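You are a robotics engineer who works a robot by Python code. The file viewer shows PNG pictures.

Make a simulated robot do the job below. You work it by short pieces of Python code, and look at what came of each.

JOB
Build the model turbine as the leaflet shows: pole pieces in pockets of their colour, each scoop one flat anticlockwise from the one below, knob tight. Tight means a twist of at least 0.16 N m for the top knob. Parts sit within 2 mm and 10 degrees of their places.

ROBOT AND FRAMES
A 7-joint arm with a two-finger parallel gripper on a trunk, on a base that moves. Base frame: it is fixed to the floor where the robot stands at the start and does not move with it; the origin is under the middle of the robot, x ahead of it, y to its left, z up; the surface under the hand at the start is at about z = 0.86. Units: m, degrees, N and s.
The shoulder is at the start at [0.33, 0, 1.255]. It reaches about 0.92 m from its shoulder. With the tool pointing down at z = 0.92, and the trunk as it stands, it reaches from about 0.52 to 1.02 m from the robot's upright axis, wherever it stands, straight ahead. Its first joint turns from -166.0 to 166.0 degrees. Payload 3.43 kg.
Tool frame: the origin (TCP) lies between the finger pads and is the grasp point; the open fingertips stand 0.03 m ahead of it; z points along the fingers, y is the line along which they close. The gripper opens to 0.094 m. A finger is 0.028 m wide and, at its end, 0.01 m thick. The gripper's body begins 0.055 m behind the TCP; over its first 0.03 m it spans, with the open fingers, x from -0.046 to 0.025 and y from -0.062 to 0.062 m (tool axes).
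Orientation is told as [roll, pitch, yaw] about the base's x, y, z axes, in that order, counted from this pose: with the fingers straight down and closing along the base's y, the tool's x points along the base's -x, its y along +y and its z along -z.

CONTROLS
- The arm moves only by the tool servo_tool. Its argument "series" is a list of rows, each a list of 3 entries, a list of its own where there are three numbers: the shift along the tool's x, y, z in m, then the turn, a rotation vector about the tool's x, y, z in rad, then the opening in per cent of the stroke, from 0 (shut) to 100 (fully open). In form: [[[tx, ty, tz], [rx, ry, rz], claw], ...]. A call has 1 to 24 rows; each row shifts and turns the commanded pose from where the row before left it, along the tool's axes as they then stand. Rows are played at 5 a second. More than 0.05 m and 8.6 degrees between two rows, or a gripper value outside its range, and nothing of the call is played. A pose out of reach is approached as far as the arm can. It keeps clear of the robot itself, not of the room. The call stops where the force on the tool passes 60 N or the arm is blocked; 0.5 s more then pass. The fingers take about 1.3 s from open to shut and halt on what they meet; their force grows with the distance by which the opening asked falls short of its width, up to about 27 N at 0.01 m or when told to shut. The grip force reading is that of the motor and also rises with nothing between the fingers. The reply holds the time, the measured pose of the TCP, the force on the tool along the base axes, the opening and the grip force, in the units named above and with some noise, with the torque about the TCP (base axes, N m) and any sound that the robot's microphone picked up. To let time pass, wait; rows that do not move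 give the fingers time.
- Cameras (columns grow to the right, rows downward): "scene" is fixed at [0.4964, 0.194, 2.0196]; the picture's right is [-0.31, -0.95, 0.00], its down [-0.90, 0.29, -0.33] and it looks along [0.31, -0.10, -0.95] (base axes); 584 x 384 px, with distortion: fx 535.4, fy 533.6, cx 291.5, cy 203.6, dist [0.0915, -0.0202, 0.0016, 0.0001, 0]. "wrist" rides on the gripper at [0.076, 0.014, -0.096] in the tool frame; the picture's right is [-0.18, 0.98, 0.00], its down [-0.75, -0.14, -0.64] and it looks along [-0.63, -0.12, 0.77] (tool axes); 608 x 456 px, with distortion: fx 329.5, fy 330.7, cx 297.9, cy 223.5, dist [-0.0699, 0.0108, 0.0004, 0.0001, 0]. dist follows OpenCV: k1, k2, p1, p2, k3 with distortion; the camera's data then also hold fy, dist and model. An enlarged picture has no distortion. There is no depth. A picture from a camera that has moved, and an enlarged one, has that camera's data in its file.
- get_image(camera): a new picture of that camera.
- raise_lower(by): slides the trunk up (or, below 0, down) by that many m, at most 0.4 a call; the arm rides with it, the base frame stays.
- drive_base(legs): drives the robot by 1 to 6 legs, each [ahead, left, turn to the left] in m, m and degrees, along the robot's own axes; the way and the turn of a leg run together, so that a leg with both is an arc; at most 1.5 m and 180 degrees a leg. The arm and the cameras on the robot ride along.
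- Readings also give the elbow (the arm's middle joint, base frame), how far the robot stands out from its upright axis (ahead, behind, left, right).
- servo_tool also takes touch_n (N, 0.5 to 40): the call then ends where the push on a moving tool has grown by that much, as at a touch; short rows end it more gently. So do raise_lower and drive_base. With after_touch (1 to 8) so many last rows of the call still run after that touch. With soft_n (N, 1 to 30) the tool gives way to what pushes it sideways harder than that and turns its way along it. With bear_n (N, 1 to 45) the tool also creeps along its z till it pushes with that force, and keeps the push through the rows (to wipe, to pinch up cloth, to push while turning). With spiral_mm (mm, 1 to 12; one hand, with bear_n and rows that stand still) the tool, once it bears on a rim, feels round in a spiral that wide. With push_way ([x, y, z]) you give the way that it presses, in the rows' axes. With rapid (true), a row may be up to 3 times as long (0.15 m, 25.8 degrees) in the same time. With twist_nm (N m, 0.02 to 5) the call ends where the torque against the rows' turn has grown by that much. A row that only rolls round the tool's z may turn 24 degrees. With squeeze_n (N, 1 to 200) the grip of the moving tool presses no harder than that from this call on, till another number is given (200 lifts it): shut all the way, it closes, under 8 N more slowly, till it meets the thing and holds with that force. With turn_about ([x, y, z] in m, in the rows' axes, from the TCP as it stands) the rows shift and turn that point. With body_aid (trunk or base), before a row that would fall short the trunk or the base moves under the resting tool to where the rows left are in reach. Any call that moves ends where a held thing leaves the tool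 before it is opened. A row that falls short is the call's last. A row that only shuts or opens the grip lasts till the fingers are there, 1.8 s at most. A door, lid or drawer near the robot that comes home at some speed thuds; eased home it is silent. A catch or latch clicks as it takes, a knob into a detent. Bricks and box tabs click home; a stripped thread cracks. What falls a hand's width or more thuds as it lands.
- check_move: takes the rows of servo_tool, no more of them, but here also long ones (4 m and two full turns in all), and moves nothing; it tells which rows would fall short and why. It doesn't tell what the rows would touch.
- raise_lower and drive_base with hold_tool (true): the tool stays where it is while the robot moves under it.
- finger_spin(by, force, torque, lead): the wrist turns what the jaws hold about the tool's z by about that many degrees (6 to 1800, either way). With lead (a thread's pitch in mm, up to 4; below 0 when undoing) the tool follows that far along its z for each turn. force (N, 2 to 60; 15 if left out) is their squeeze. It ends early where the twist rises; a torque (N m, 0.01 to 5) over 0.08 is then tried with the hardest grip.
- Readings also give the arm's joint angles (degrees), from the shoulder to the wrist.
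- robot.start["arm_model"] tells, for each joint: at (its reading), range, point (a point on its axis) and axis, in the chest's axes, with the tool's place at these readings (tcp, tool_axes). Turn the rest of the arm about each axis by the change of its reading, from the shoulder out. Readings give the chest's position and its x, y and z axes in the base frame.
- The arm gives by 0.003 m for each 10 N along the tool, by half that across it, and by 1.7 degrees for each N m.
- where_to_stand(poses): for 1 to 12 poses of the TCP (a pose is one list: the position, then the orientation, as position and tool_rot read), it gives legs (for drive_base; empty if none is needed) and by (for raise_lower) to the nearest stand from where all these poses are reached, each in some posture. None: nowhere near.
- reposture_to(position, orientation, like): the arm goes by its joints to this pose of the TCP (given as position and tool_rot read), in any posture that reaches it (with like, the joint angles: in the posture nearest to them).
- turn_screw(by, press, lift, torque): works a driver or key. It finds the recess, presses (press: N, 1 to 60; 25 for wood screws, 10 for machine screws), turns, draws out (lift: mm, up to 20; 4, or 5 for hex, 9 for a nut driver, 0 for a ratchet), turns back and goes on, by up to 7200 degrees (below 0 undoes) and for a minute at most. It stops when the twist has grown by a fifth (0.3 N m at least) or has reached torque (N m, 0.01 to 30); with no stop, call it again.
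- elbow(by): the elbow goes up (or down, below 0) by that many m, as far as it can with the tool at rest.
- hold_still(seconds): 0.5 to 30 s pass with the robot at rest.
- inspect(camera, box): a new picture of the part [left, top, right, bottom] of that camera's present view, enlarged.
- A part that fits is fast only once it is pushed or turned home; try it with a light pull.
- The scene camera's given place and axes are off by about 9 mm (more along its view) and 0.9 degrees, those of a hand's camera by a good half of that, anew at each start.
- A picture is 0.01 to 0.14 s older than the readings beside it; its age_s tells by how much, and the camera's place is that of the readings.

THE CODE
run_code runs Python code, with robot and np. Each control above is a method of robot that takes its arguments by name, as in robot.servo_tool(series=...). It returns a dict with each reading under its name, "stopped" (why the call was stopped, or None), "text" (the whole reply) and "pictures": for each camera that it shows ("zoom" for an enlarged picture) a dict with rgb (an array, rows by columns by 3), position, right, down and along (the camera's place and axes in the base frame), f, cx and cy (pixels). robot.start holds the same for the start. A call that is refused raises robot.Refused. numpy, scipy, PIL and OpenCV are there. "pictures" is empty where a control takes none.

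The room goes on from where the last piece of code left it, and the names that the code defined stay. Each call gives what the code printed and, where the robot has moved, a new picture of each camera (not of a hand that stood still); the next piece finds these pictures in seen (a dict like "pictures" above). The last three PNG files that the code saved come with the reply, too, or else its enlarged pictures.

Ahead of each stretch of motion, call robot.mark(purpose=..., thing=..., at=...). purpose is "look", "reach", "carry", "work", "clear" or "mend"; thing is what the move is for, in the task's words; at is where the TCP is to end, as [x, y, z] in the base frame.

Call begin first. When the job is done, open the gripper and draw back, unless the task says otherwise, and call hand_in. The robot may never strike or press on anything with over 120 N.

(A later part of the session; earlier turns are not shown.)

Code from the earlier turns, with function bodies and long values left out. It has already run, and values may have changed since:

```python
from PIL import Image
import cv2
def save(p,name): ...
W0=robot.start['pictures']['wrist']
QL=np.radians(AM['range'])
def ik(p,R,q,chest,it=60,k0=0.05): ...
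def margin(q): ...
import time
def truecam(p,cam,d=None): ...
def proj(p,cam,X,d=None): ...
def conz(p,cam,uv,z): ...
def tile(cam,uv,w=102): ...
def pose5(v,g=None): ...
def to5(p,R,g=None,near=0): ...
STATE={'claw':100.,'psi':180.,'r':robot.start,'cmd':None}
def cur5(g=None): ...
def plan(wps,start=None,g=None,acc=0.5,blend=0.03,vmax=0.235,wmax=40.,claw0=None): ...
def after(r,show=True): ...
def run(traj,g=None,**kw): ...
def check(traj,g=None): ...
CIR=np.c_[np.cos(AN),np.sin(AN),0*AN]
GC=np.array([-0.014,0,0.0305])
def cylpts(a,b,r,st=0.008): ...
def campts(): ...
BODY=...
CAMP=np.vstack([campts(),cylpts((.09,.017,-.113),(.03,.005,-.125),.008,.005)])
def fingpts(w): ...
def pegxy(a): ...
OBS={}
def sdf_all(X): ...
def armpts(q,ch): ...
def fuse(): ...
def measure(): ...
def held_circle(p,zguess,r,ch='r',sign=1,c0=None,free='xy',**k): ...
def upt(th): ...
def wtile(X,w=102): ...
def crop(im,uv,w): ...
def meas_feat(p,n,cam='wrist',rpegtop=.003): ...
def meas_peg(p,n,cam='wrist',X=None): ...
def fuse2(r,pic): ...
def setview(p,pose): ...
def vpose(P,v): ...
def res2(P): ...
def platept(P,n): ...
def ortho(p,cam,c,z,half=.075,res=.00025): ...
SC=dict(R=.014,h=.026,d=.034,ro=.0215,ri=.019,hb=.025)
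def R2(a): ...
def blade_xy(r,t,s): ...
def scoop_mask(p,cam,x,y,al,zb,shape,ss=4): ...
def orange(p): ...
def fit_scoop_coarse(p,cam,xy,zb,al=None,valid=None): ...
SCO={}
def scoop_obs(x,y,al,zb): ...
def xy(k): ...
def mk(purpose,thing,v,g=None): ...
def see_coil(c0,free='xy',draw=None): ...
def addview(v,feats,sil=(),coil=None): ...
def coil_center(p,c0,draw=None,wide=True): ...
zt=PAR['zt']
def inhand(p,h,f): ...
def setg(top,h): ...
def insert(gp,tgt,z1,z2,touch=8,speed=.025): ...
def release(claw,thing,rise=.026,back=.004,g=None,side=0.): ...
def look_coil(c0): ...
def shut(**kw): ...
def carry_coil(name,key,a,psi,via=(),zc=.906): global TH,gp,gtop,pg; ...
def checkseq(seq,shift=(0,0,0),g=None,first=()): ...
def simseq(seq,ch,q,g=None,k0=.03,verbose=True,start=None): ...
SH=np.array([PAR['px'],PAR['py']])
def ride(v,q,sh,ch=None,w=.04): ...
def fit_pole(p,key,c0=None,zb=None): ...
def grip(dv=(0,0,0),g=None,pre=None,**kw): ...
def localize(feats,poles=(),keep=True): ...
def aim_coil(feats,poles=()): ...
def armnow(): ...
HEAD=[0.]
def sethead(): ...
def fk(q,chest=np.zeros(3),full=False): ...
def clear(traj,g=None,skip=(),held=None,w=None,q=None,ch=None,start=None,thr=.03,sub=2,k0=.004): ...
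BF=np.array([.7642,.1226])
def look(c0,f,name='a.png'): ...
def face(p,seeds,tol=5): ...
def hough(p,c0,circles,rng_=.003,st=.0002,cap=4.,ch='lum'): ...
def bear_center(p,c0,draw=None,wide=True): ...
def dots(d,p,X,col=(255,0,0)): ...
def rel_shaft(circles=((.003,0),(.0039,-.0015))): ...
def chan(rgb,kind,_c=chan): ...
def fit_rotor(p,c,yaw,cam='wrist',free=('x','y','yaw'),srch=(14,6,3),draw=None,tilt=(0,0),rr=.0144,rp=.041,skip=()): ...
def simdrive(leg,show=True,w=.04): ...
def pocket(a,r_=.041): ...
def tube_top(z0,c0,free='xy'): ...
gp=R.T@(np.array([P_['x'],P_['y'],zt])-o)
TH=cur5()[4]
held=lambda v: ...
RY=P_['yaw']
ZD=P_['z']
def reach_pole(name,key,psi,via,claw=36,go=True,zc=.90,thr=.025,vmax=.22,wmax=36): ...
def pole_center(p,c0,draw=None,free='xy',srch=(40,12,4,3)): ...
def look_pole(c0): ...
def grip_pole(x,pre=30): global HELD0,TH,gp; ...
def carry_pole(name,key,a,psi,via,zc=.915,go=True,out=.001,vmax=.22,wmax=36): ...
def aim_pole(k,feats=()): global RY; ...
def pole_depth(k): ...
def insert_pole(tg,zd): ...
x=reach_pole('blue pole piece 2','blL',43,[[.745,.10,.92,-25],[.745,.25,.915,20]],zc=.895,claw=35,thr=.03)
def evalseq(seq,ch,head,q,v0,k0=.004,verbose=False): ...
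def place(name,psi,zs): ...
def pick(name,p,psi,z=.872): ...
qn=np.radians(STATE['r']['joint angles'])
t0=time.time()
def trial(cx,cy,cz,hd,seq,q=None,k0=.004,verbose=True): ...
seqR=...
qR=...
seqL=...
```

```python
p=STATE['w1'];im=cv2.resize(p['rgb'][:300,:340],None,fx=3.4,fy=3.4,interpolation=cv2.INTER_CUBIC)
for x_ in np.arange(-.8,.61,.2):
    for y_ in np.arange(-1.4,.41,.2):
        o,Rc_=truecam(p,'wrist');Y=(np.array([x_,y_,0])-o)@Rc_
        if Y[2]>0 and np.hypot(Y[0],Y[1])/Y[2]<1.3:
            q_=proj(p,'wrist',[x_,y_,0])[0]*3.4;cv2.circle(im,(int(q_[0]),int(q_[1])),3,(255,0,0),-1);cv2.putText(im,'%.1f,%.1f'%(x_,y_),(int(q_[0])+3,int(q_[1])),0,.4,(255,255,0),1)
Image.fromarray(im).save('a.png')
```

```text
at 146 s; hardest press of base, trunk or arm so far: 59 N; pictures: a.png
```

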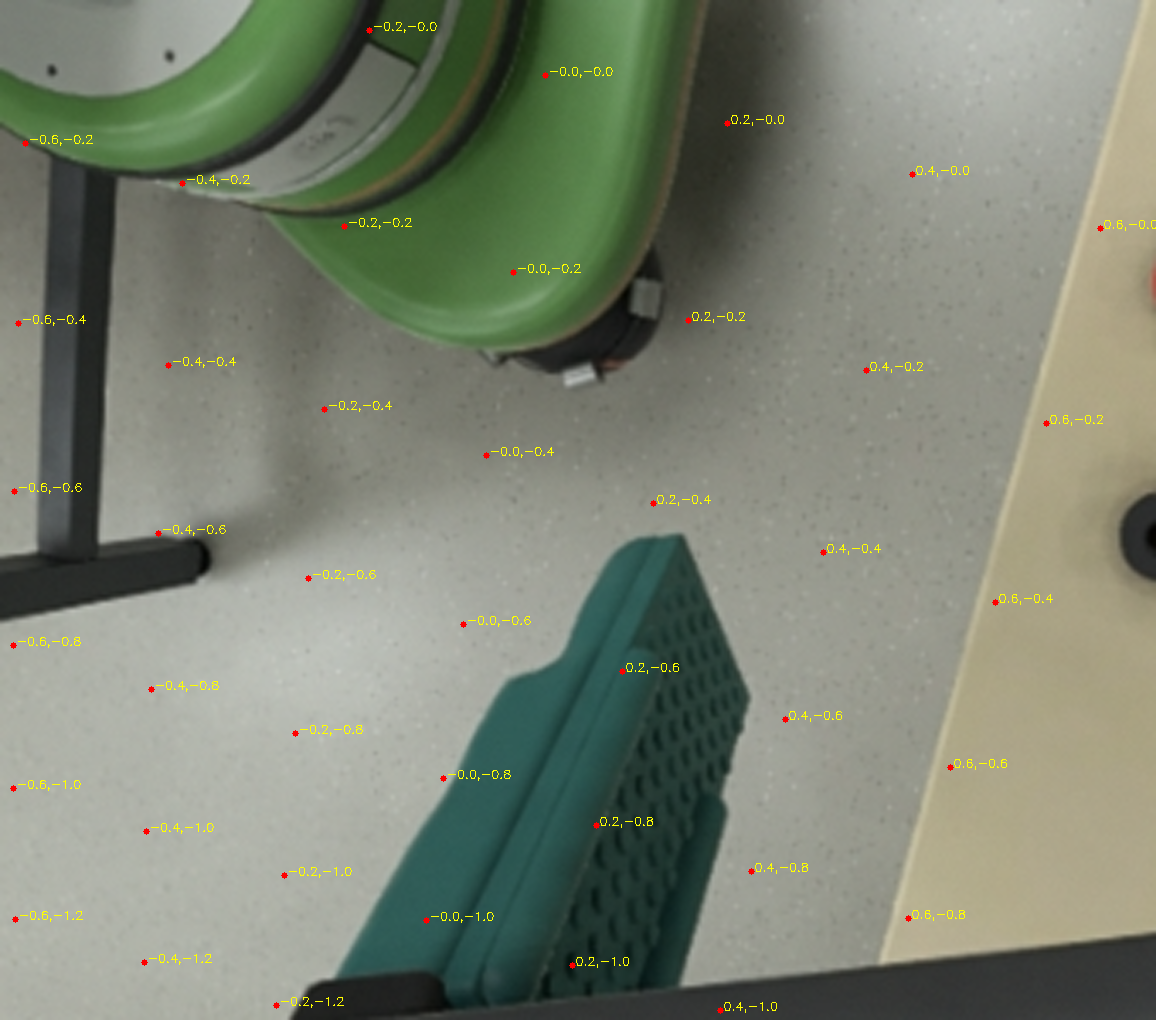

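```python
c=cur5();OBS.pop('blL',None)
lift=plan([dict(v=[c[0]-.006,c[1]-.003,.90,c[3],TH],claw=0,blend=.02),dict(v=[c[0]-.022,c[1]-.005,.932,c[3],TH])])
q=clear(lift,w=.019)
sv=(STATE['r'],STATE['pose'])
STATE['r']=dict(sv[0]);STATE['r']['joint angles']=np.degrees(q);STATE['pose']=pose5(lift[-1])
LEG=[-.129,-.074,-19]
h,chn,v1,q=simdrive(LEG,w=.02)
STATE['r'],STATE['pose']=sv
seqM=[('p4',[*pocket(205),.895,25,50]),('p4up',[*pocket(205,.05),.915,25,50])]+pick('rR',xy('rR'),45,.865)+[('p5',[*pocket(265),.895,65,50]),('p5up',[*pocket(265,.05),.915,65,50])]+pick('blM',xy('blM'),75,.865)+[('p0',[*pocket(325),.895,108,50]),('p0up',[*pocket(325,.05),.92,108,50]),('via',[.88,-.15,.95,30,50])]
print(evalseq(seqM,chn,np.degrees(h),q,v1,verbose=True)[:2])
def raise_elbow(q,ch,dz):
    p,R,pts,_=fk(q,ch,True);z1=pts[3][2]+dz
    for i in range(200):
        pp,RR,pts,axs=fk(q,ch,True)
        if pts[3][2]>=z1: break
        J=np.vstack([np.cross(axs,pp-pts).T,axs.T]);n=np.linalg.svd(J)[2][-1]
        n*=np.sign(np.dot(n[:3],np.cross(axs[:3],pts[3]-pts[:3])[:,2]));q,_=ik(p,R,q+n*.02,ch,it=3,k0=0)
    return q
HEAD[0]=h;q2=raise_elbow(q,chn,.09);sethead();print(np.degrees(q2).round())
print(evalseq(seqM,chn,np.degrees(h),q2,v1,verbose=True)[:2])
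```

```text
clear: fing-table 11@0 | ik 0.0000 margin 6 min j1 -32 (j2 86) min|j6| 94 max j4 141 end [-32.  86. 112. 141. -23. -99.  69.]
drive: base [ 0.0239 -0.1565] chest [ 0.3223 -0.0157  1.253 ] hand [ 0.7187  0.0312  0.932  23.9666 49.9376] {'shaft': 41, 'peg150': 49, 'rotor': 35, 'pole3': 33}
p4 [ -22.   79.  112.  132.  -21. -101.   68.] 0.0 arm 66 343
p4up [ -22.   80.  110.  134.  -23. -104.   68.] 0.0 arm 81 360
rRup [  17.   90.  115.  120.  -60. -115.   21.] 0.0043 arm 97 339
rR [  19.   84.  121.  114.  -54. -112.   20.] 0.0 arm 56 323
rRup [  17.   93.  114.  121.  -63. -115.   21.] 0.0004 arm 118 351
p5 [   6.   91.  119.   99.  -60. -104.   31.] 0.0 arm 50 213
p5up [   6.   93.  117.  100.  -62. -105.   31.] 0.0 arm 68 223
blMup [  33.   87.  111.   49.  -65. -106.   49.] 0.0 arm 107 141
blM [  37.   81.  112.   40.  -62. -101.   50.] 0.0 arm 77 114
blMup [  32.   89.  111.   51.  -65. -108.   49.] 0.0 arm 118 150
p0 [  10.   83.  111.   62.  -73. -114.   25.] 0.0 arm 28 79
p0up [  10.   86.  111.   62.  -75. -115.   26.] 0.0018 arm 51 86
via [ 12. 100. 117.  97. -51. -86.  57.] 0.0 arm 131 239
({'err': np.float64(0.03179435031153257), 'mm': np.float64(0.0), 'head': np.float64(16.022850497452954), 'arm': np.float64(0.027755217098319285)}, {'err': 'rRup:j6', 'mm': 'rRup:j6', 'head': 'p4', 'arm': 'p0T'})
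[-19. 101. 123. 140. -30. -92.  48.]
p4 [-11.  93. 123. 130. -30. -94.  49.] 0.0 arm 68 336
p4up [-11.  95. 121. 132. -32. -96.  49.] 0.0 arm 85 352
rRup [  17.   90.  115.  120.  -60. -115.   21.] 0.0035 arm 98 340
rR [  19.   84.  121.  114.  -54. -112.   20.] 0.0 arm 57 323
rRup [  17.   93.  114.  121.  -63. -115.   21.] 0.0003 arm 118 351
p5 [   6.   91.  119.   99.  -60. -104.   31.] 0.0 arm 50 213
p5up [   6.   93.  117.  100.  -62. -105.   31.] 0.0 arm 68 223
blMup [  33.   87.  111.   49.  -65. -106.   49.] 0.0 arm 107 141
blM [  37.   81.  112.   40.  -62. -101.   50.] 0.0 arm 77 114
blMup [  32.   89.  111.   51.  -65. -108.   49.] 0.0 arm 118 150
p0 [  10.   83.  111.   62.  -73. -114.   25.] 0.0 arm 28 79
p0up [  10.   86.  111.   62.  -75. -115.   26.] 0.0018 arm 51 86
via [ 12. 100. 117.  97. -51. -86.  57.] 0.0 arm 131 239
({'err': np.float64(0.006339416086288142), 'mm': np.float64(0.0), 'head': np.float64(28.317681908698354), 'arm': np.float64(0.027757997660378293)}, {'err': 'rRup:j6', 'mm': 'rRup:j6', 'head': 'p4', 'arm': 'p0T'})
at 146 s; hardest press of base, trunk or arm so far: 59 N; pictures: none, as the robot has not moved
```

```python
import time
print(lift)
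r=robot.get_image(camera='scene');p=r['pictures']['scene']
Image.fromarray(p['rgb']).resize((1168,768),Image.LANCZOS).save('s.png')
```

```text
[[ 0.7033  0.385   0.8763 42.9666 49.9376  0.    ]
 [ 0.6964  0.3827  0.9041 42.9666 49.9376  0.    ]
 [ 0.6871  0.3814  0.9242 42.9666 49.9376  0.    ]
 [ 0.6832  0.3809  0.932  42.9666 49.9376  0.    ]]
at 146 s; hardest press of base, trunk or arm so far: 59 N; pictures: s.png
```

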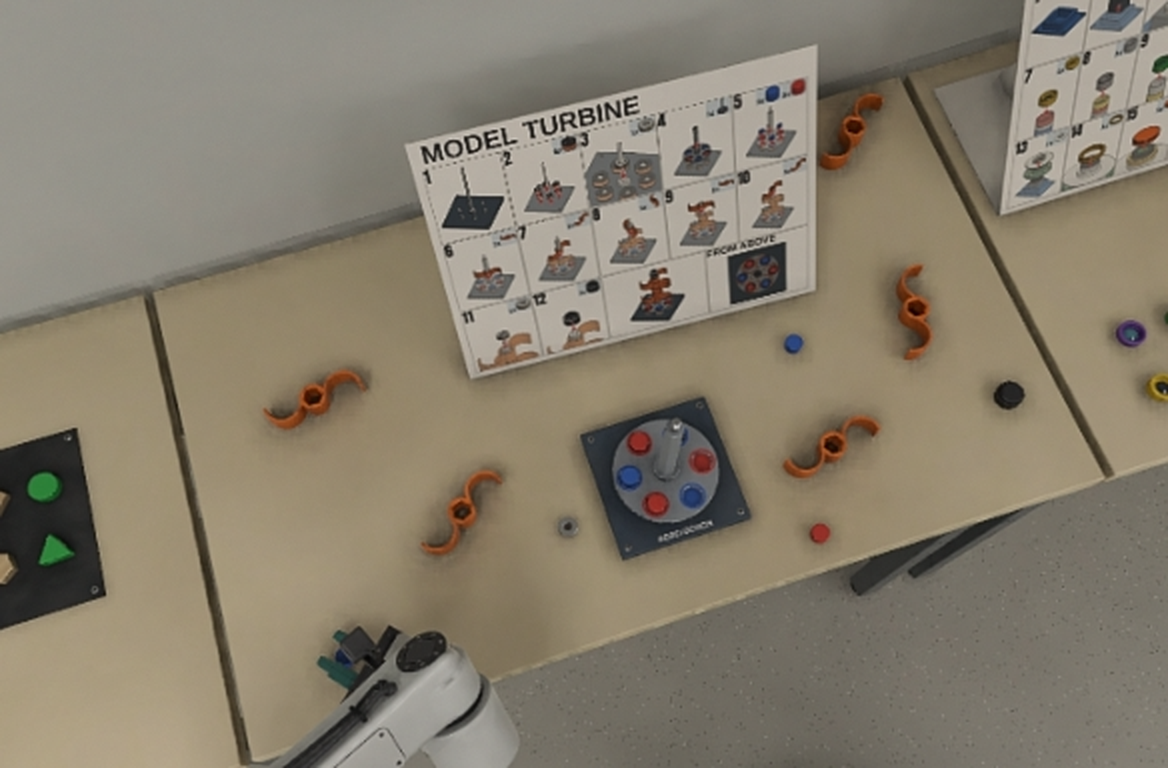

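```python
print(SC,GC,QL.round(2),BODY.min(0),BODY.max(0),CAMP.min(0),CAMP.max(0))
print(STATE['r']['text'])
```

```text
{'R': 0.014, 'h': 0.026, 'd': 0.034, 'ro': 0.0215, 'ri': 0.019, 'hb': 0.025} [-0.014   0.      0.0305] [[-2.86  2.86]
 [-1.15  2.16]
 [-2.57  2.57]
 [ 0.03  2.57]
 [-2.86  2.86]
 [-2.01  2.01]
 [-3.    3.  ]] [-0.047 -0.062 -0.24 ] [ 0.047  0.062 -0.055] [ 0.0278 -0.0041 -0.1327] [ 0.1102  0.0357 -0.0831]
t: 145.7
position: [0.6947, 0.3761, 0.8947]
tool_rot: [0.4, 49.9, -136.8]
force: [-0.3, -0.5, 0.6]
mean force: [0.08, -0.04, 0.38]
ft_torque: [-0.03, -0.03, 0.0]
width: 0.0187
finger_force: 27.2
joint angles: [-29.5, 80.1, 119.5, 131.5, -15.1, -93.1, 68.0]
elbow: [0.4544, 0.548, 1.1718]
joints allow a turn about the tool's z of: [140.0, -330.0]
trunk travel left (down, up): [-0.447, 0.163]
robot x, y, heading: [0.085, -0.0262, 44.0]
stands out: [0.746, 0.45, 0.318, 0.348]
chest position: [0.3237, 0.2075, 1.253]
chest axes: [[0.7163, 0.6977, -0.0002], [-0.6977, 0.7163, 0.0], [0.0001, 0.0002, 1.0]]
hardest press of base, trunk or arm so far: 59 N
stops so far: 1
at 146 s; hardest press of base, trunk or arm so far: 59 N; pictures: none, as the robot has not moved
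```

```python
clear(lift,w=.019)
mk('carry','blue pole piece',[*pocket(RY+240),.8883,25,TH],gp)
run(lift)
simdrive(LEG,w=.019)
r=robot.drive_base(legs=[LEG]);STATE['psi']+=LEG[2];after(r);sethead();armnow()
print(r['text'])
```

```text
clear: fing-table 11@0 | ik 0.0000 margin 6 min j1 -32 (j2 86) min|j6| 94 max j4 141 end [-32.  86. 112. 141. -23. -99.  69.]
t 146.9 stop None G [ 0.6814  0.3808  0.9321 42.9164 49.8651] F [0.1, 0.7, -0.4] T [-0.02, 0.0, -0.02] w 0.0187 ff 27.0 q [-31.9, 85.7, 112.2, 141.0, -23.3, -98.4, 68.6] chest [0.3237, 0.2075, 1.253]
   >> ["joints allow a turn about the tool's z of: [150.0, -320.0]", 'hardest press of base, trunk or arm so far: 59 N', 'stops so far: 1']
   err mm/deg [-1.79 -0.14  0.06 -0.05 -0.07] rows 4
drive: base [ 0.0238 -0.1565] chest [ 0.3223 -0.0157  1.253 ] hand [ 0.7169  0.0317  0.9321 23.9164 49.8651] {'shaft': 43, 'peg150': 49, 'rotor': 37, 'pole3': 34}
t 148.5 stop None G [ 0.7153  0.0254  0.9321 23.7461 49.8422] F [0.3, -0.1, -0.6] T [-0.02, -0.01, 0.0] w 0.0187 ff 27.0 q [-31.9, 85.7, 112.2, 141.0, -23.3, -98.4, 68.6] chest [0.3201, -0.0203, 1.2536]
   >> ['hardest press of base, trunk or arm so far: 59 N', 'stops so far: 1']
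arm now {} elbow [0.5473, 0.2682, 1.215]
t: 148.5
position: [0.7016, 0.0203, 0.9621]
tool_rot: [0.3, 49.8, -156.0]
force: [0.3, -0.1, -0.6]
ft_torque: [-0.02, -0.01, 0.0]
width: 0.0187
finger_force: 27.0
joint angles: [-31.9, 85.7, 112.2, 141.0, -23.3, -98.4, 68.6]
elbow: [0.5473, 0.2682, 1.215]
trunk travel left (down, up): [-0.449, 0.161]
robot x, y, heading: [0.0209, -0.1612, 24.9]
stands out: [0.737, 0.45, 0.343, 0.341]
chest position: [0.3201, -0.0203, 1.2536]
chest axes: [[0.906, 0.4233, 0.0], [-0.4233, 0.906, 0.0001], [0.0001, 0.0, 1.0]]
hardest press of base, trunk or arm so far: 59 N
stops so far: 1
at 149 s; hardest press of base, trunk or arm so far: 59 N; pictures: scene, wrist
```

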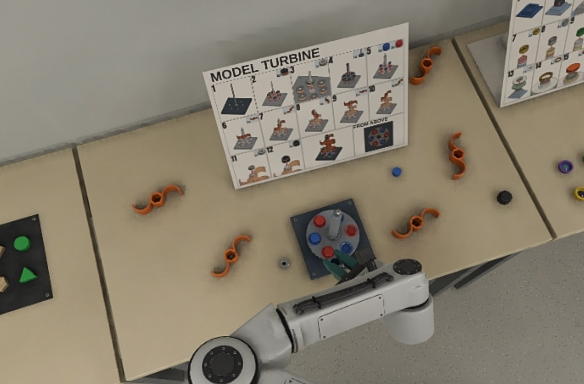

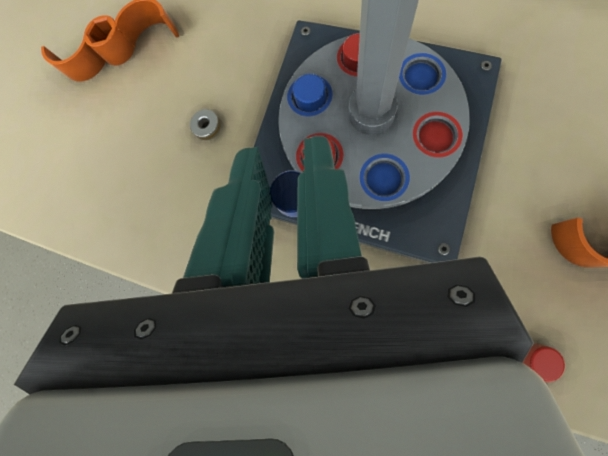

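```python
localize(['sNR','sFL','sFR'],poles=['rR'],keep=True)
p=wtile(np.r_[SH,ZD],230);setview(p,STATE['pose']);d=p['rgb'].copy()
P_,i=fit_rotor(p,[*SH,ZD],RY,free=('x','y','z','yaw'),rr=.01447,draw=d,skip=(3,));save(dict(rgb=d),'c.png')
print({k_:round(P_[k_],4) for k_ in('x','y','z','yaw')},i,RY)
print(cur5(gp),pocket(RY+240))
```

```text
sNR [-0.29 -0.21] 0.0 99 0
  sFL [-0.21 -0.26] 0.0 99 0
  sFR [-0.17 -0.29] 0.0 99 0
  view w15 shift [ 0.2   0.09 -0.32  0.08 -0.08  0.01] res [ 1.1  0.1 -0.4  0.2  0.2 -0.2] sil px 7.1
{'x': np.float64(0.7849), 'y': np.float64(0.0025), 'z': np.float64(0.8932), 'yaw': np.float64(-34.6723)} {'n': 182, 'rms': 0.21, 'sd': {'x': np.float64(7e-05), 'y': np.float64(3e-05), 'z': np.float64(0.00012), 'yaw': np.float64(0.00068)}} -34.669243313068385
[ 0.7154  0.0255  0.9263 23.7604 49.9438] [ 0.7476 -0.0153]
at 149 s; hardest press of base, trunk or arm so far: 59 N; pictures: b.png, c.png
```

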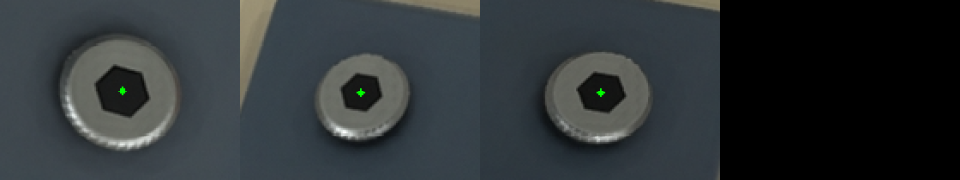

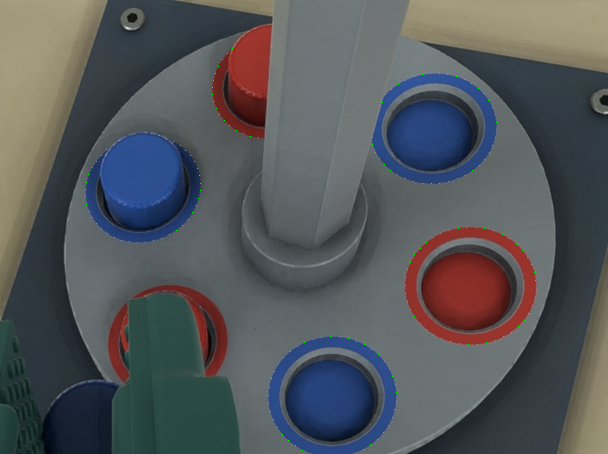

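```python
k=4;pk=pocket(RY+60*k,.042)
tr=plan([dict(v=[*pk,.918,25,TH],blend=.014,speed=.13,claw=0),dict(v=[*pk,.902,25,TH],speed=.06)],g=gp)
clear(tr,g=gp,w=.019,thr=.025,held=lambda v:v[:3]+.01*CIR[::6]);rc=check(tr,g=gp)
if 'every row' in rc['text']:
    mk('carry','blue pole piece',[*pocket(RY+60*k),.8883,25,TH],gp);run(tr,g=gp);armnow()
    tg,zd,ok=aim_pole(k)
```

```text
clear: held-rotor 9@4, fing-rotor 14@4, fing-pole3 17@4, held-peg-150 18@4, fing-shaft 21@2, held-pole3 22@4, held-peg150 23@4, fing-peg-150 23@4 | ik 0.0000 margin 7 min j1 -31 (j2 85) min|j6| 99 max j4 140 end [ -23.   81.  111.  132.  -23. -101.   68.]
check: every row is in reach
t 149.9 stop None G [ 0.7461 -0.0162  0.9084 25.165  49.8179] F [-0.8, -0.4, 0.0] T [-0.03, 0.0, 0.02] w 0.0187 ff 27.0 q [-23.3, 80.6, 111.2, 132.5, -22.5, -101.1, 68.2] chest [0.3203, -0.02, 1.2536]
   >> ["joints allow a turn about the tool's z of: [150.0, -320.0]", 'hardest press of base, trunk or arm so far: 59 N', 'stops so far: 1']
   err mm/deg [-0.8  -0.58  0.99  0.17 -0.12] rows 5
arm now {} elbow [0.5875, 0.2288, 1.1782]
  rotor {'x': np.float64(0.7846), 'y': np.float64(0.0017), 'z': np.float64(0.8935), 'yaw': np.float64(-34.5215)} {'n': 154, 'rms': 0.18, 'sd': {'x': np.float64(6e-05), 'y': np.float64(4e-05), 'z': np.float64(0.00011), 'yaw': np.float64(0.00072)}}
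  pole [ 0.7459 -0.0163  0.903  25.165  49.8179] refit [ 0.7458 -0.0161  0.903   0.0098] 27 target [ 0.7476 -0.016 ] off mm [1.7671 0.3149]
at 150 s; hardest press of base, trunk or arm so far: 59 N; pictures: scene, wrist, c.png, a.png
```

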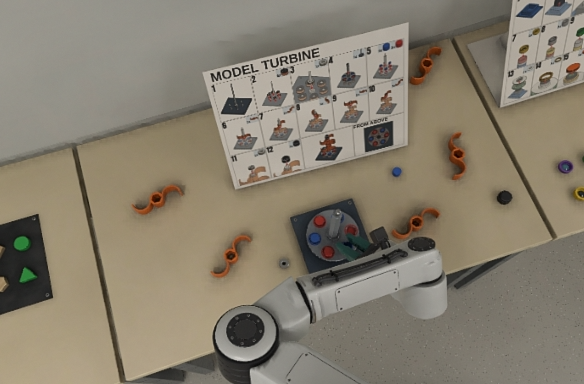

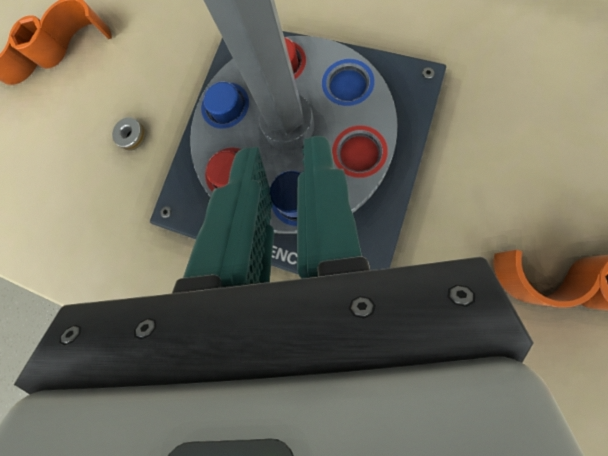

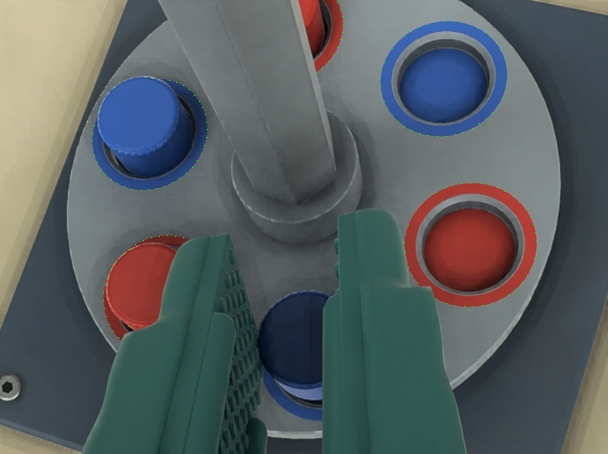

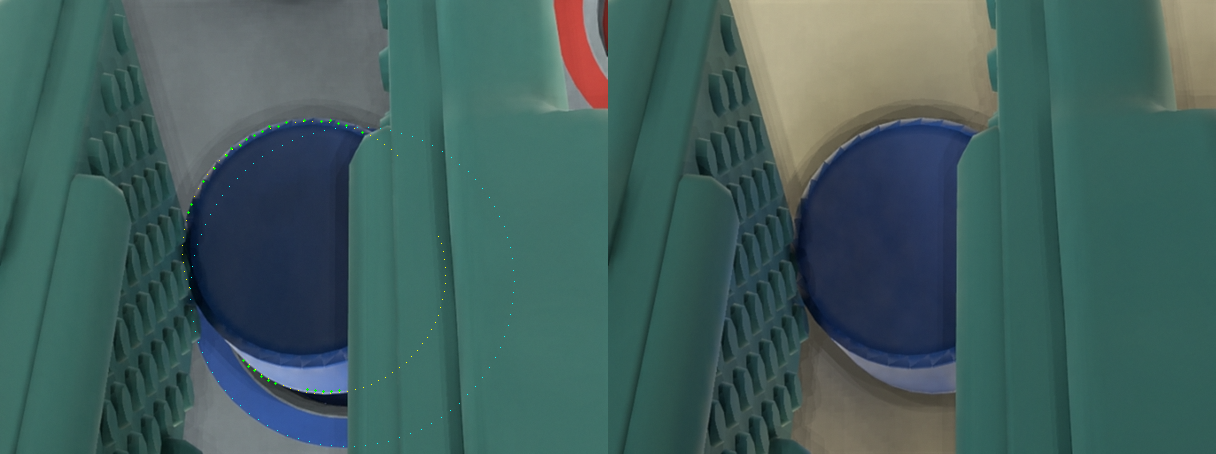

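```python
insert_pole(tg,zd);pole_depth(4)
```

```text
t 151.6 stop stopped in row 4: the force on the tool changed by as much as was asked; the commanded pose now lies on the row's line, as far along as the tool got G [ 0.7486 -0.0153  0.8948 25.1423 49.9617] F [0.1, 0.6, 1.9] T [-0.01, -0.04, 0.02] w 0.0184 ff 26.8 q [-23.1, 79.7, 112.8, 131.1, -20.9, -100.1, 67.9] chest [0.3203, -0.02, 1.2535]
   >> ["joints allow a turn about the tool's z of: [150.0, -320.0]", 'hardest press of base, trunk or arm so far: 59 N', 'stops so far: 1', "stopped in row 4: the force on the tool changed by as much as was asked; the commanded pose now lies on the row's line, as far along as the tool got"]
   err mm/deg [ 0.81  0.68  1.12 -0.02  0.14] rows 4
  now [ 0.7484 -0.0153  0.8894 25.1423 49.9617]
  depth mm 3.9 off mm [ 0.6 -0.1] yaw -34.6 158
at 152 s; hardest press of base, trunk or arm so far: 59 N; pictures: scene, wrist, a.png
```

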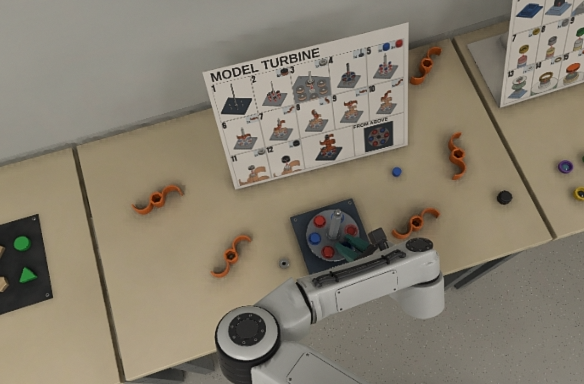

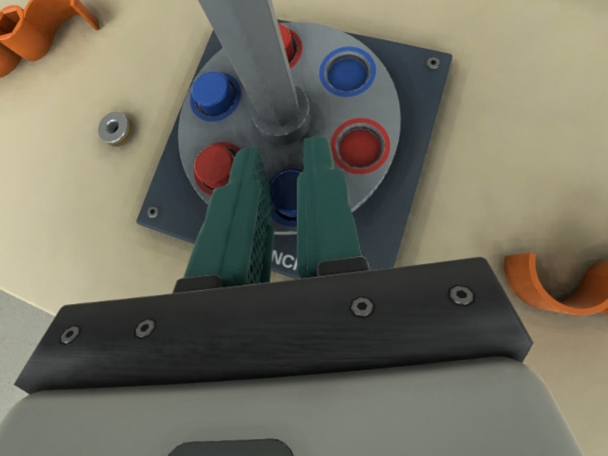

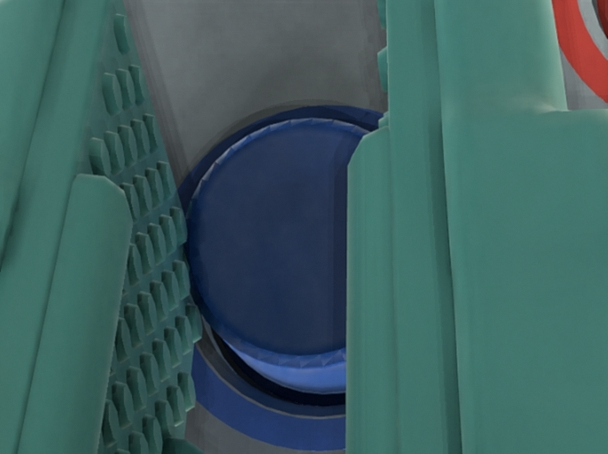

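```python
release(27,'blue pole piece',rise=.02,back=.008)
OBS['pole4']=[(*pocket(RY+240),.01,.9015)]
qn=np.radians(STATE['r']['joint angles']);chn=np.array(STATE['r']['chest position']);hd=np.degrees(HEAD[0]);v0=cur5()
def ppl(name,k,psi): return [(name+'up',[*pocket(RY+60*k),.922,psi,50]),(name,[*pocket(RY+60*k),.895,psi,50]),(name+'out',[*pocket(RY+60*k,.049),.915,psi,50])]
for pr,p5,pb,p0 in [(25,65,75,105),(35,60,70,100),(30,55,65,95)]:
    seq=[('rRup',[*xy('rR'),.905,pr,50]),('rR',[*xy('rR'),.865,pr,50]),('rRl',[*xy('rR'),.915,pr,50])]+ppl('k5',5,p5)+[('blup',[*xy('blM'),.91,pb,50]),('bl',[*xy('blM'),.865,pb,50]),('bll',[*xy('blM'),.915,pb,50])]+ppl('k0',0,p0)
    res,wh,q=evalseq(seq,chn,hd,qn,v0,verbose=True);print((pr,p5,pb,p0),{k:round(v,3) for k,v in res.items()},wh)
```

```text
t 152.9 stop None G [ 0.741  -0.0182  0.9145 25.1493 49.8323] F [0.3, -0.1, -0.1] T [0.0, -0.01, -0.01] w 0.0256 ff 0.0 q [-23.0, 80.8, 110.4, 133.8, -23.3, -102.5, 68.0] chest [0.3203, -0.02, 1.2536]
   >> ["joints allow a turn about the tool's z of: [150.0, -320.0]", 'hardest press of base, trunk or arm so far: 59 N', 'stops so far: 1']
   err mm/deg [-0.36  0.42 -0.35  0.01 -0.13] rows 4
rRup [   6.   79.  113.  131.  -34. -115.   45.] 0.0275 arm 52 333
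rR [   9.   79.  119.  127.  -32. -114.   40.] 0.0 arm 46 330
rRl [   9.   85.  115.  131.  -40. -115.   38.] 0.0036 arm 70 337
k5up [  -1.   85.  108.  103.  -51. -115.   39.] 0.0 arm 50 231
k5 [  -0.   83.  110.  101.  -49. -113.   38.] 0.0 arm 30 217
k5out [   0.   84.  108.  102.  -51. -115.   38.] 0.0 arm 46 228
blup [  31.   80.   99.   48.  -51. -110.   52.] 0.0 arm 68 134
bl [  34.   76.  100.   42.  -49. -105.   52.] 0.0 arm 59 115
bll [  31.   81.   99.   49.  -51. -110.   52.] 0.0 arm 70 136
k0up [   8.   86.  110.   67.  -73. -115.   27.] 0.0027 arm 49 99
k0 [   9.   84.  111.   64.  -72. -113.   27.] 0.0 arm 28 86
k0out [   9.   86.  111.   64.  -73. -115.   28.] 0.0 arm 47 91
(25, 65, 75, 105) {'err': np.float64(0.027), 'mm': np.float64(0.0), 'head': np.float64(25.032), 'arm': np.float64(0.028)} {'err': 'rRup:j6', 'mm': 'rRup:j6', 'head': 'rRup', 'arm': 'k0T'}
rRup [  13.   84.  115.  125.  -46. -115.   31.] 0.0144 arm 62 331
rR [  14.   82.  120.  121.  -43. -114.   29.] 0.0 arm 42 326
rRl [  14.   88.  116.  125.  -49. -115.   29.] 0.0014 arm 80 336
k5up [   1.   91.  114.  105.  -55. -107.   37.] 0.0 arm 65 241
k5 [   2.   89.  116.  103.  -53. -106.   36.] 0.0 arm 44 228
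k5out [   2.   90.  114.  104.  -55. -108.   36.] 0.0 arm 61 238
blup [  30.   84.  107.   53.  -57. -106.   51.] 0.0 arm 82 144
bl [  32.   80.  107.   48.  -55. -102.   51.] 0.0 arm 62 124
bll [  30.   84.  106.   54.  -57. -106.   51.] 0.0 arm 85 146
k0up [   7.   86.  109.   71.  -69. -115.   29.] 0.0023 arm 48 112
k0 [   7.   84.  110.   68.  -68. -113.   29.] 0.0 arm 27 98
k0out [   8.   85.  110.   68.  -69. -114.   30.] 0.0 arm 46 103
(35, 60, 70, 100) {'err': np.float64(0.028), 'mm': np.float64(0.0), 'head': np.float64(25.835), 'arm': np.float64(0.027)} {'err': 'rRup:j6', 'mm': 'rRup:j6', 'head': 'rRup', 'arm': 'k0T'}
rRup [  10.   82.  114.  128.  -40. -115.   37.] 0.021 arm 53 331
rR [  12.   81.  120.  124.  -38. -114.   34.] 0.0 arm 40 327
rRl [  12.   87.  116.  128.  -45. -115.   33.] 0.0021 arm 76 336
k5up [  -1.   90.  113.  108.  -51. -107.   40.] 0.0 arm 64 255
k5 [  -0.   88.  115.  106.  -48. -106.   39.] 0.0 arm 43 242
k5out [   0.   89.  113.  107.  -51. -107.   39.] 0.0 arm 60 252
blup [  28.   83.  105.   59.  -53. -105.   53.] 0.0 arm 76 154
bl [  30.   79.  106.   54.  -51. -102.   52.] 0.0 arm 53 133
bll [  28.   84.  105.   59.  -53. -106.   53.] 0.0 arm 80 157
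k0up [   5.   86.  108.   75.  -66. -115.   31.] 0.0024 arm 47 125
k0 [   6.   83.  109.   72.  -65. -113.   31.] 0.0 arm 26 111
k0out [   7.   85.  108.   72.  -66. -114.   32.] 0.0 arm 44 116
(30, 55, 65, 95) {'err': np.float64(0.028), 'mm': np.float64(0.0), 'head': np.float64(25.436), 'arm': np.float64(0.026)} {'err': 'rRup:j6', 'mm': 'rRup:j6', 'head': 'rRup', 'arm': 'k0T'}
at 153 s; hardest press of base, trunk or arm so far: 59 N; pictures: scene, wrist
```

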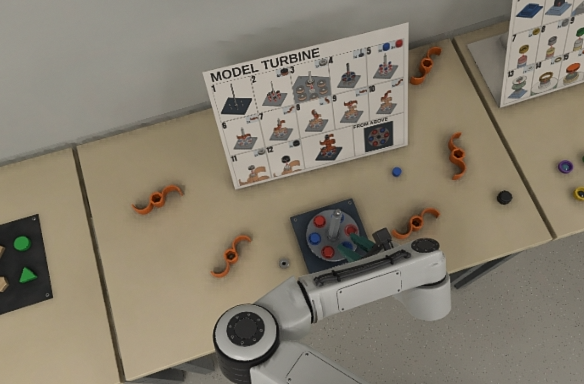

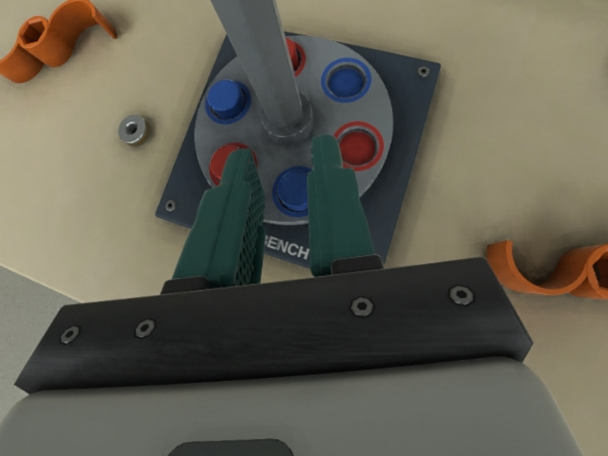

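```python
for pr in (25,10,0,-15):
    print('psi',pr)
    tr=reach_pole('red pole piece','rR',pr,via=[[.715,-.055,.918,(25+pr)/2]],zc=.9,claw=35,go=False)
```

```text
psi 25
clear: fing-table 6@7, fing-rR 6@7, fing-pole4 15@0, fing-rotor 21@0 | ik 0.0141 margin 0 min j1 -22 (j2 80) min|j6| 104 max j4 136 end [  10.   80.  120.  127.  -33. -114.   39.]
check: every row is in reach
psi 10
clear: fing-table 6@7, fing-rR 6@7, fing-pole4 15@0, fing-rotor 21@0 | ik 0.0000 margin 3 min j1 -23 (j2 81) min|j6| 103 max j4 140 end [  -5.   72.  118.  136.  -13. -110.   65.]
check: every row is in reach
psi 0
clear: fing-table 6@8, fing-rR 6@8, fing-pole4 14@0, fing-rotor 21@0 | ik 0.0000 margin 4 min j1 -23 (j2 81) min|j6| 100 max j4 143 end [  -9.   75.  122.  139.   -9. -101.   70.]
check: every row is in reach
psi -15
clear: fing-table 6@9, fing-rR 6@9, fing-pole4 14@0, fing-rotor 21@0 | ik 0.0000 margin 1 min j1 -24 (j2 84) min|j6| 85 max j4 146 end [-16.  80. 126. 142.  -5. -85.  78.]
check: every row is in reach
at 153 s; hardest press of base, trunk or arm so far: 59 N; pictures: scene, wrist
```

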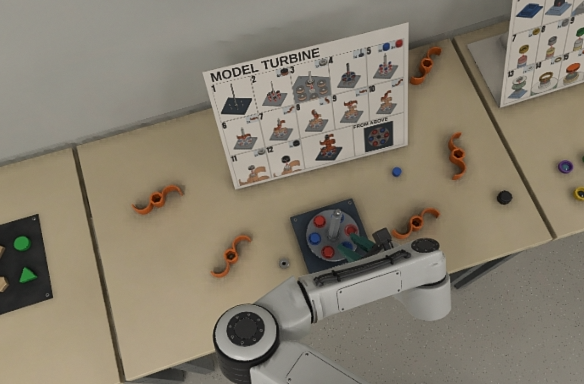

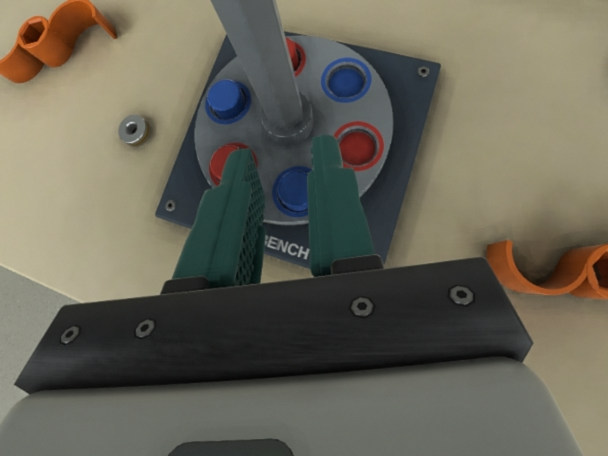

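```python
x=reach_pole('red pole piece','rR',22,via=[[.712,-.06,.917,23]],zc=.897,claw=35,go=True,vmax=.18)
```

```text
clear: fing-table 6@7, fing-rR 6@7, fing-pole4 15@0, fing-rotor 21@0 | ik 0.0132 margin 0 min j1 -22 (j2 80) min|j6| 103 max j4 136 end [   7.   78.  120.  129.  -29. -114.   43.]
check: every row is in reach
t 155.0 stop None G [ 0.6722 -0.1383  0.865  21.9595 49.9672] F [0.0, 0.0, 1.0] T [0.0, -0.02, 0.05] w 0.0323 ff 0.0 q [11.9, 83.1, 123.4, 127.2, -33.8, -110.0, 36.5] chest [0.3206, -0.02, 1.2561]
   >> ["joints allow a turn about the tool's z of: [160.0, -220.0]", 'hardest press of base, trunk or arm so far: 59 N', 'stops so far: 1']
   err mm/deg [ 1.16 -1.66 -0.16 -0.04 -0.03] rows 8
arm now {'shaft': 90, 'rotor': 100} elbow [0.6847, 0.0315, 1.1924]
  pole [ 0.671  -0.1372  0.8595  0.0098] 55 0.83 corner rel (fwd,left,up) mm [ 0.7 -1.5  5.5]
at 155 s; hardest press of base, trunk or arm so far: 59 N; pictures: scene, wrist, a.png
```

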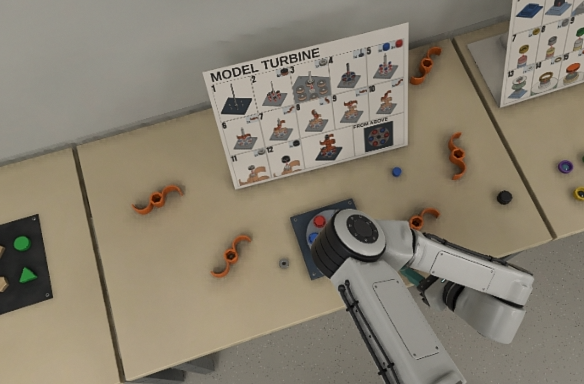

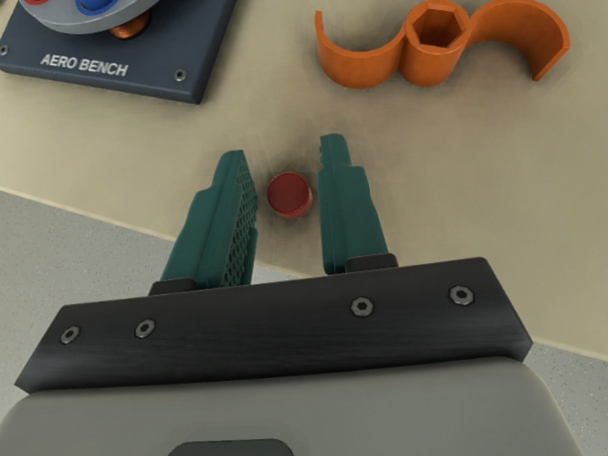

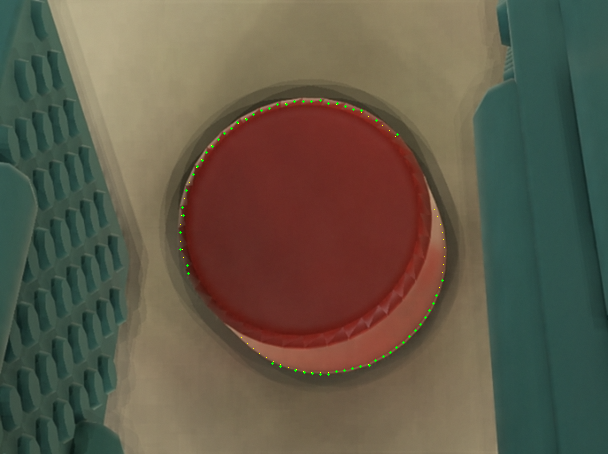

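```python
PSR=tile('wrist',(440,40),150);setview(PSR,STATE['pose']);save(PSR,'sr.png')
PSRW=dict(STATE['pic']);setview(PSRW,STATE['pose'])
grip_pole(x)
tr=carry_pole('red pole piece','rR',RY+300,62,via=[[.73,-.09,.917,45]],go=False)
```

```text
t 155.7 stop None G [ 0.6724 -0.1384  0.8648 21.9508 49.9329] F [-0.8, -0.7, -0.5] T [-0.02, -0.03, 0.03] w 0.0185 ff 27.1 q [11.9, 83.1, 123.3, 127.2, -33.8, -109.9, 36.5] chest [0.3206, -0.02, 1.256]
   >> ['mean force: [-0.08, 0.01, -0.22]', "joints allow a turn about the tool's z of: [160.0, -220.0]", 'hardest press of base, trunk or arm so far: 59 N', 'stops so far: 1']
  held [ 0.6715 -0.1386  0.8595  0.0098] {'n': 40, 'rms': 0.8408367214604104} corner rel [ 0.9 -0.2  5.3]
clear: held-table 5@0, held-rotor 9@10, fing-rotor 9@10, fing-table 11@0, fing-pole4 13@10, fing-shaft 16@10, held-peg-90 18@10, held-pole4 22@10, held-peg-150 23@10, fing-peg-90 23@10, fing-peg-150 24@10 | ik 0.0000 margin 3 min j1 0 (j2 87) min|j6| 110 max j4 131 end [   0.   87.  112.  103.  -52. -110.   37.]
check: every row is in reach
at 156 s; hardest press of base, trunk or arm so far: 59 N; pictures: scene, wrist, sr.png, a.png
```

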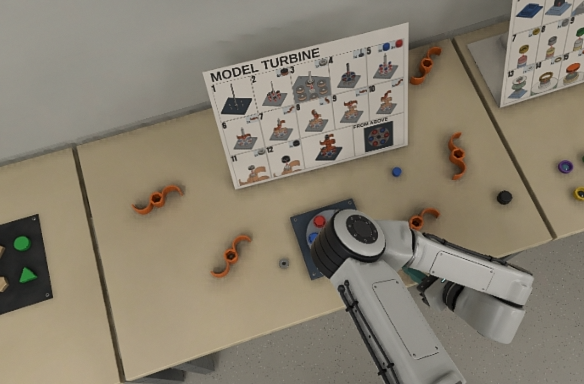

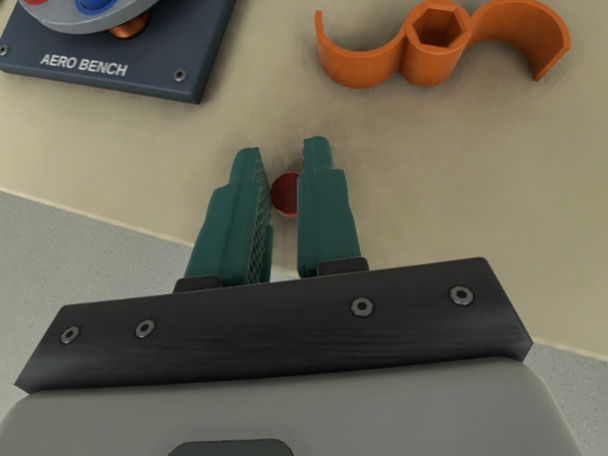

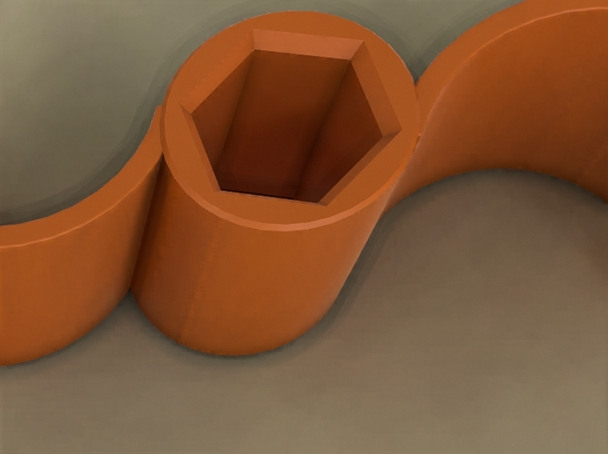

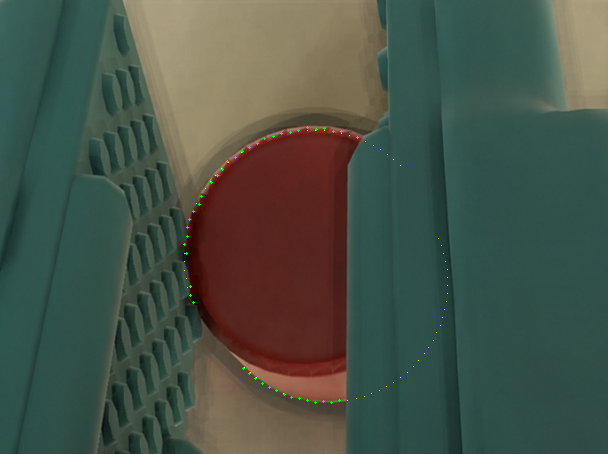

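```python
mk('carry','red pole piece',[*pocket(RY+300),.8883,62,TH],gp);run(tr,g=gp);armnow()
tg,zd,ok=aim_pole(5)
```

```text
t 158.3 stop None G [ 0.7814 -0.037   0.9085 61.7046 49.8542] F [-0.3, -0.5, 0.3] T [0.0, 0.01, 0.03] w 0.0185 ff 27.0 q [4.1, 93.6, 119.7, 102.4, -58.9, -102.1, 32.2] chest [0.3196, -0.0209, 1.2574]
   >> ["joints allow a turn about the tool's z of: [150.0, -210.0]", 'hardest press of base, trunk or arm so far: 59 N', 'stops so far: 1']
   err mm/deg [-0.46  1.82  1.21 -0.3  -0.08] rows 11
arm now {'shaft': 92} elbow [0.6797, 0.0808, 1.2613]
  rotor {'x': np.float64(0.7846), 'y': np.float64(0.0024), 'z': np.float64(0.893), 'yaw': np.float64(-34.6559)} {'n': 124, 'rms': 0.23, 'sd': {'x': np.float64(3e-05), 'y': np.float64(7e-05), 'z': np.float64(0.00013), 'yaw': np.float64(0.00078)}}
  pole [ 0.7809 -0.0378  0.9032 61.7046 49.8542] refit [ 0.7811 -0.0377  0.9032  0.0098] 42 target [ 0.7813 -0.0384] off mm [ 0.4267 -0.6354]
at 158 s; hardest press of base, trunk or arm so far: 59 N; pictures: scene, wrist, c.png, a.png
```

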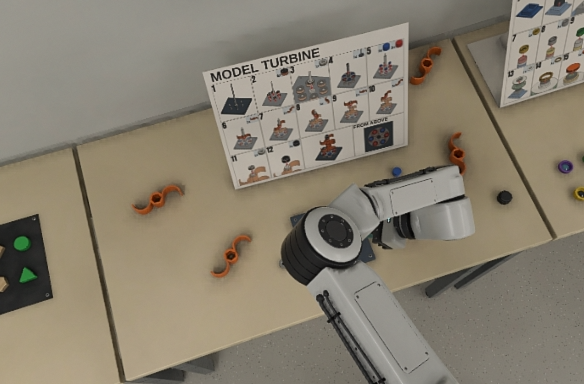

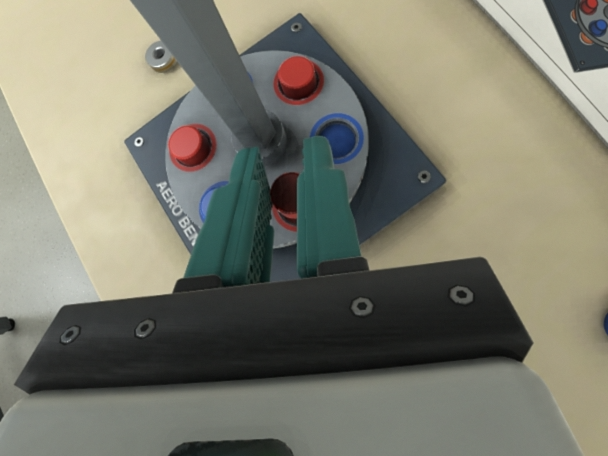

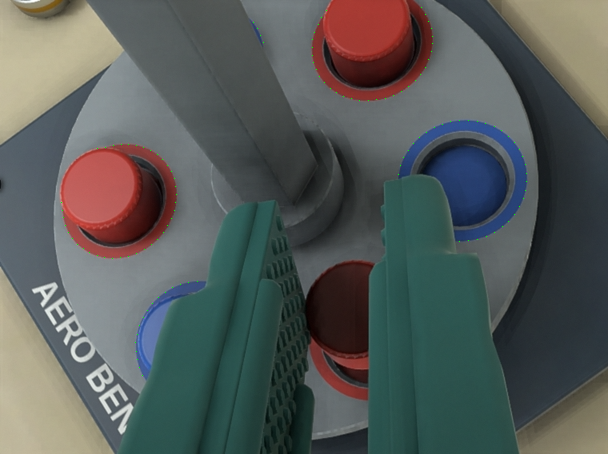

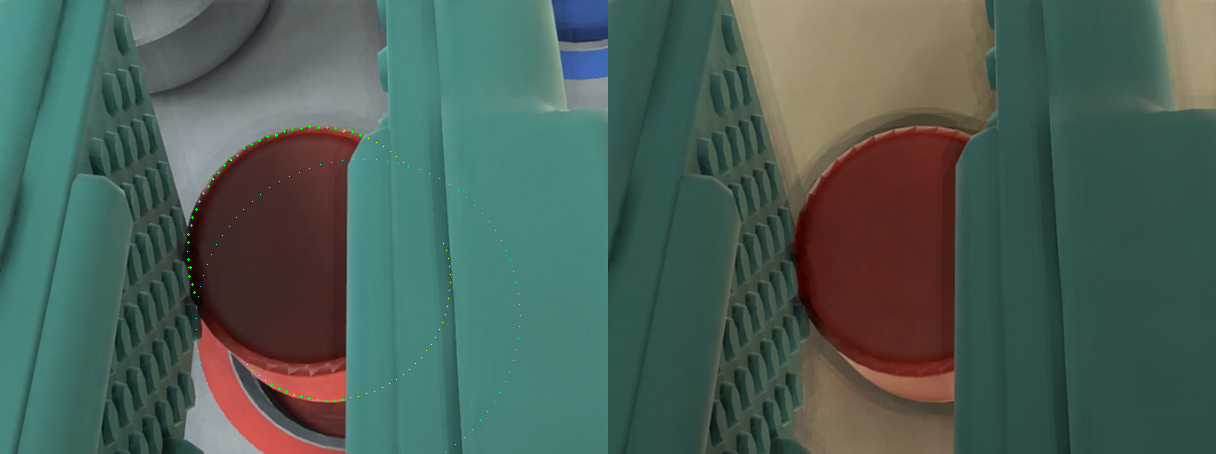

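```python
insert_pole(tg,zd);dp,yw=pole_depth(5)
```

```text
t 159.4 stop None G [ 0.7819 -0.0382  0.8941 61.6595 50.1284] F [-0.4, 1.1, 6.7] T [0.16, -0.04, 0.02] w 0.0185 ff 27.5 q [4.7, 91.9, 120.6, 101.1, -57.6, -101.8, 31.9] chest [0.3195, -0.0209, 1.2575]
   >> ["joints allow a turn about the tool's z of: [150.0, -210.0]", 'hardest press of base, trunk or arm so far: 59 N', 'stops so far: 1']
   err mm/deg [ 0.03 -0.52  0.92 -0.05  0.27] rows 4
  now [ 0.7813 -0.039   0.8888 61.6595 50.1284]
  depth mm 3.9 off mm [-0.2  0.1] yaw -34.7 136
at 159 s; hardest press of base, trunk or arm so far: 59 N; pictures: scene, wrist, a.png
```

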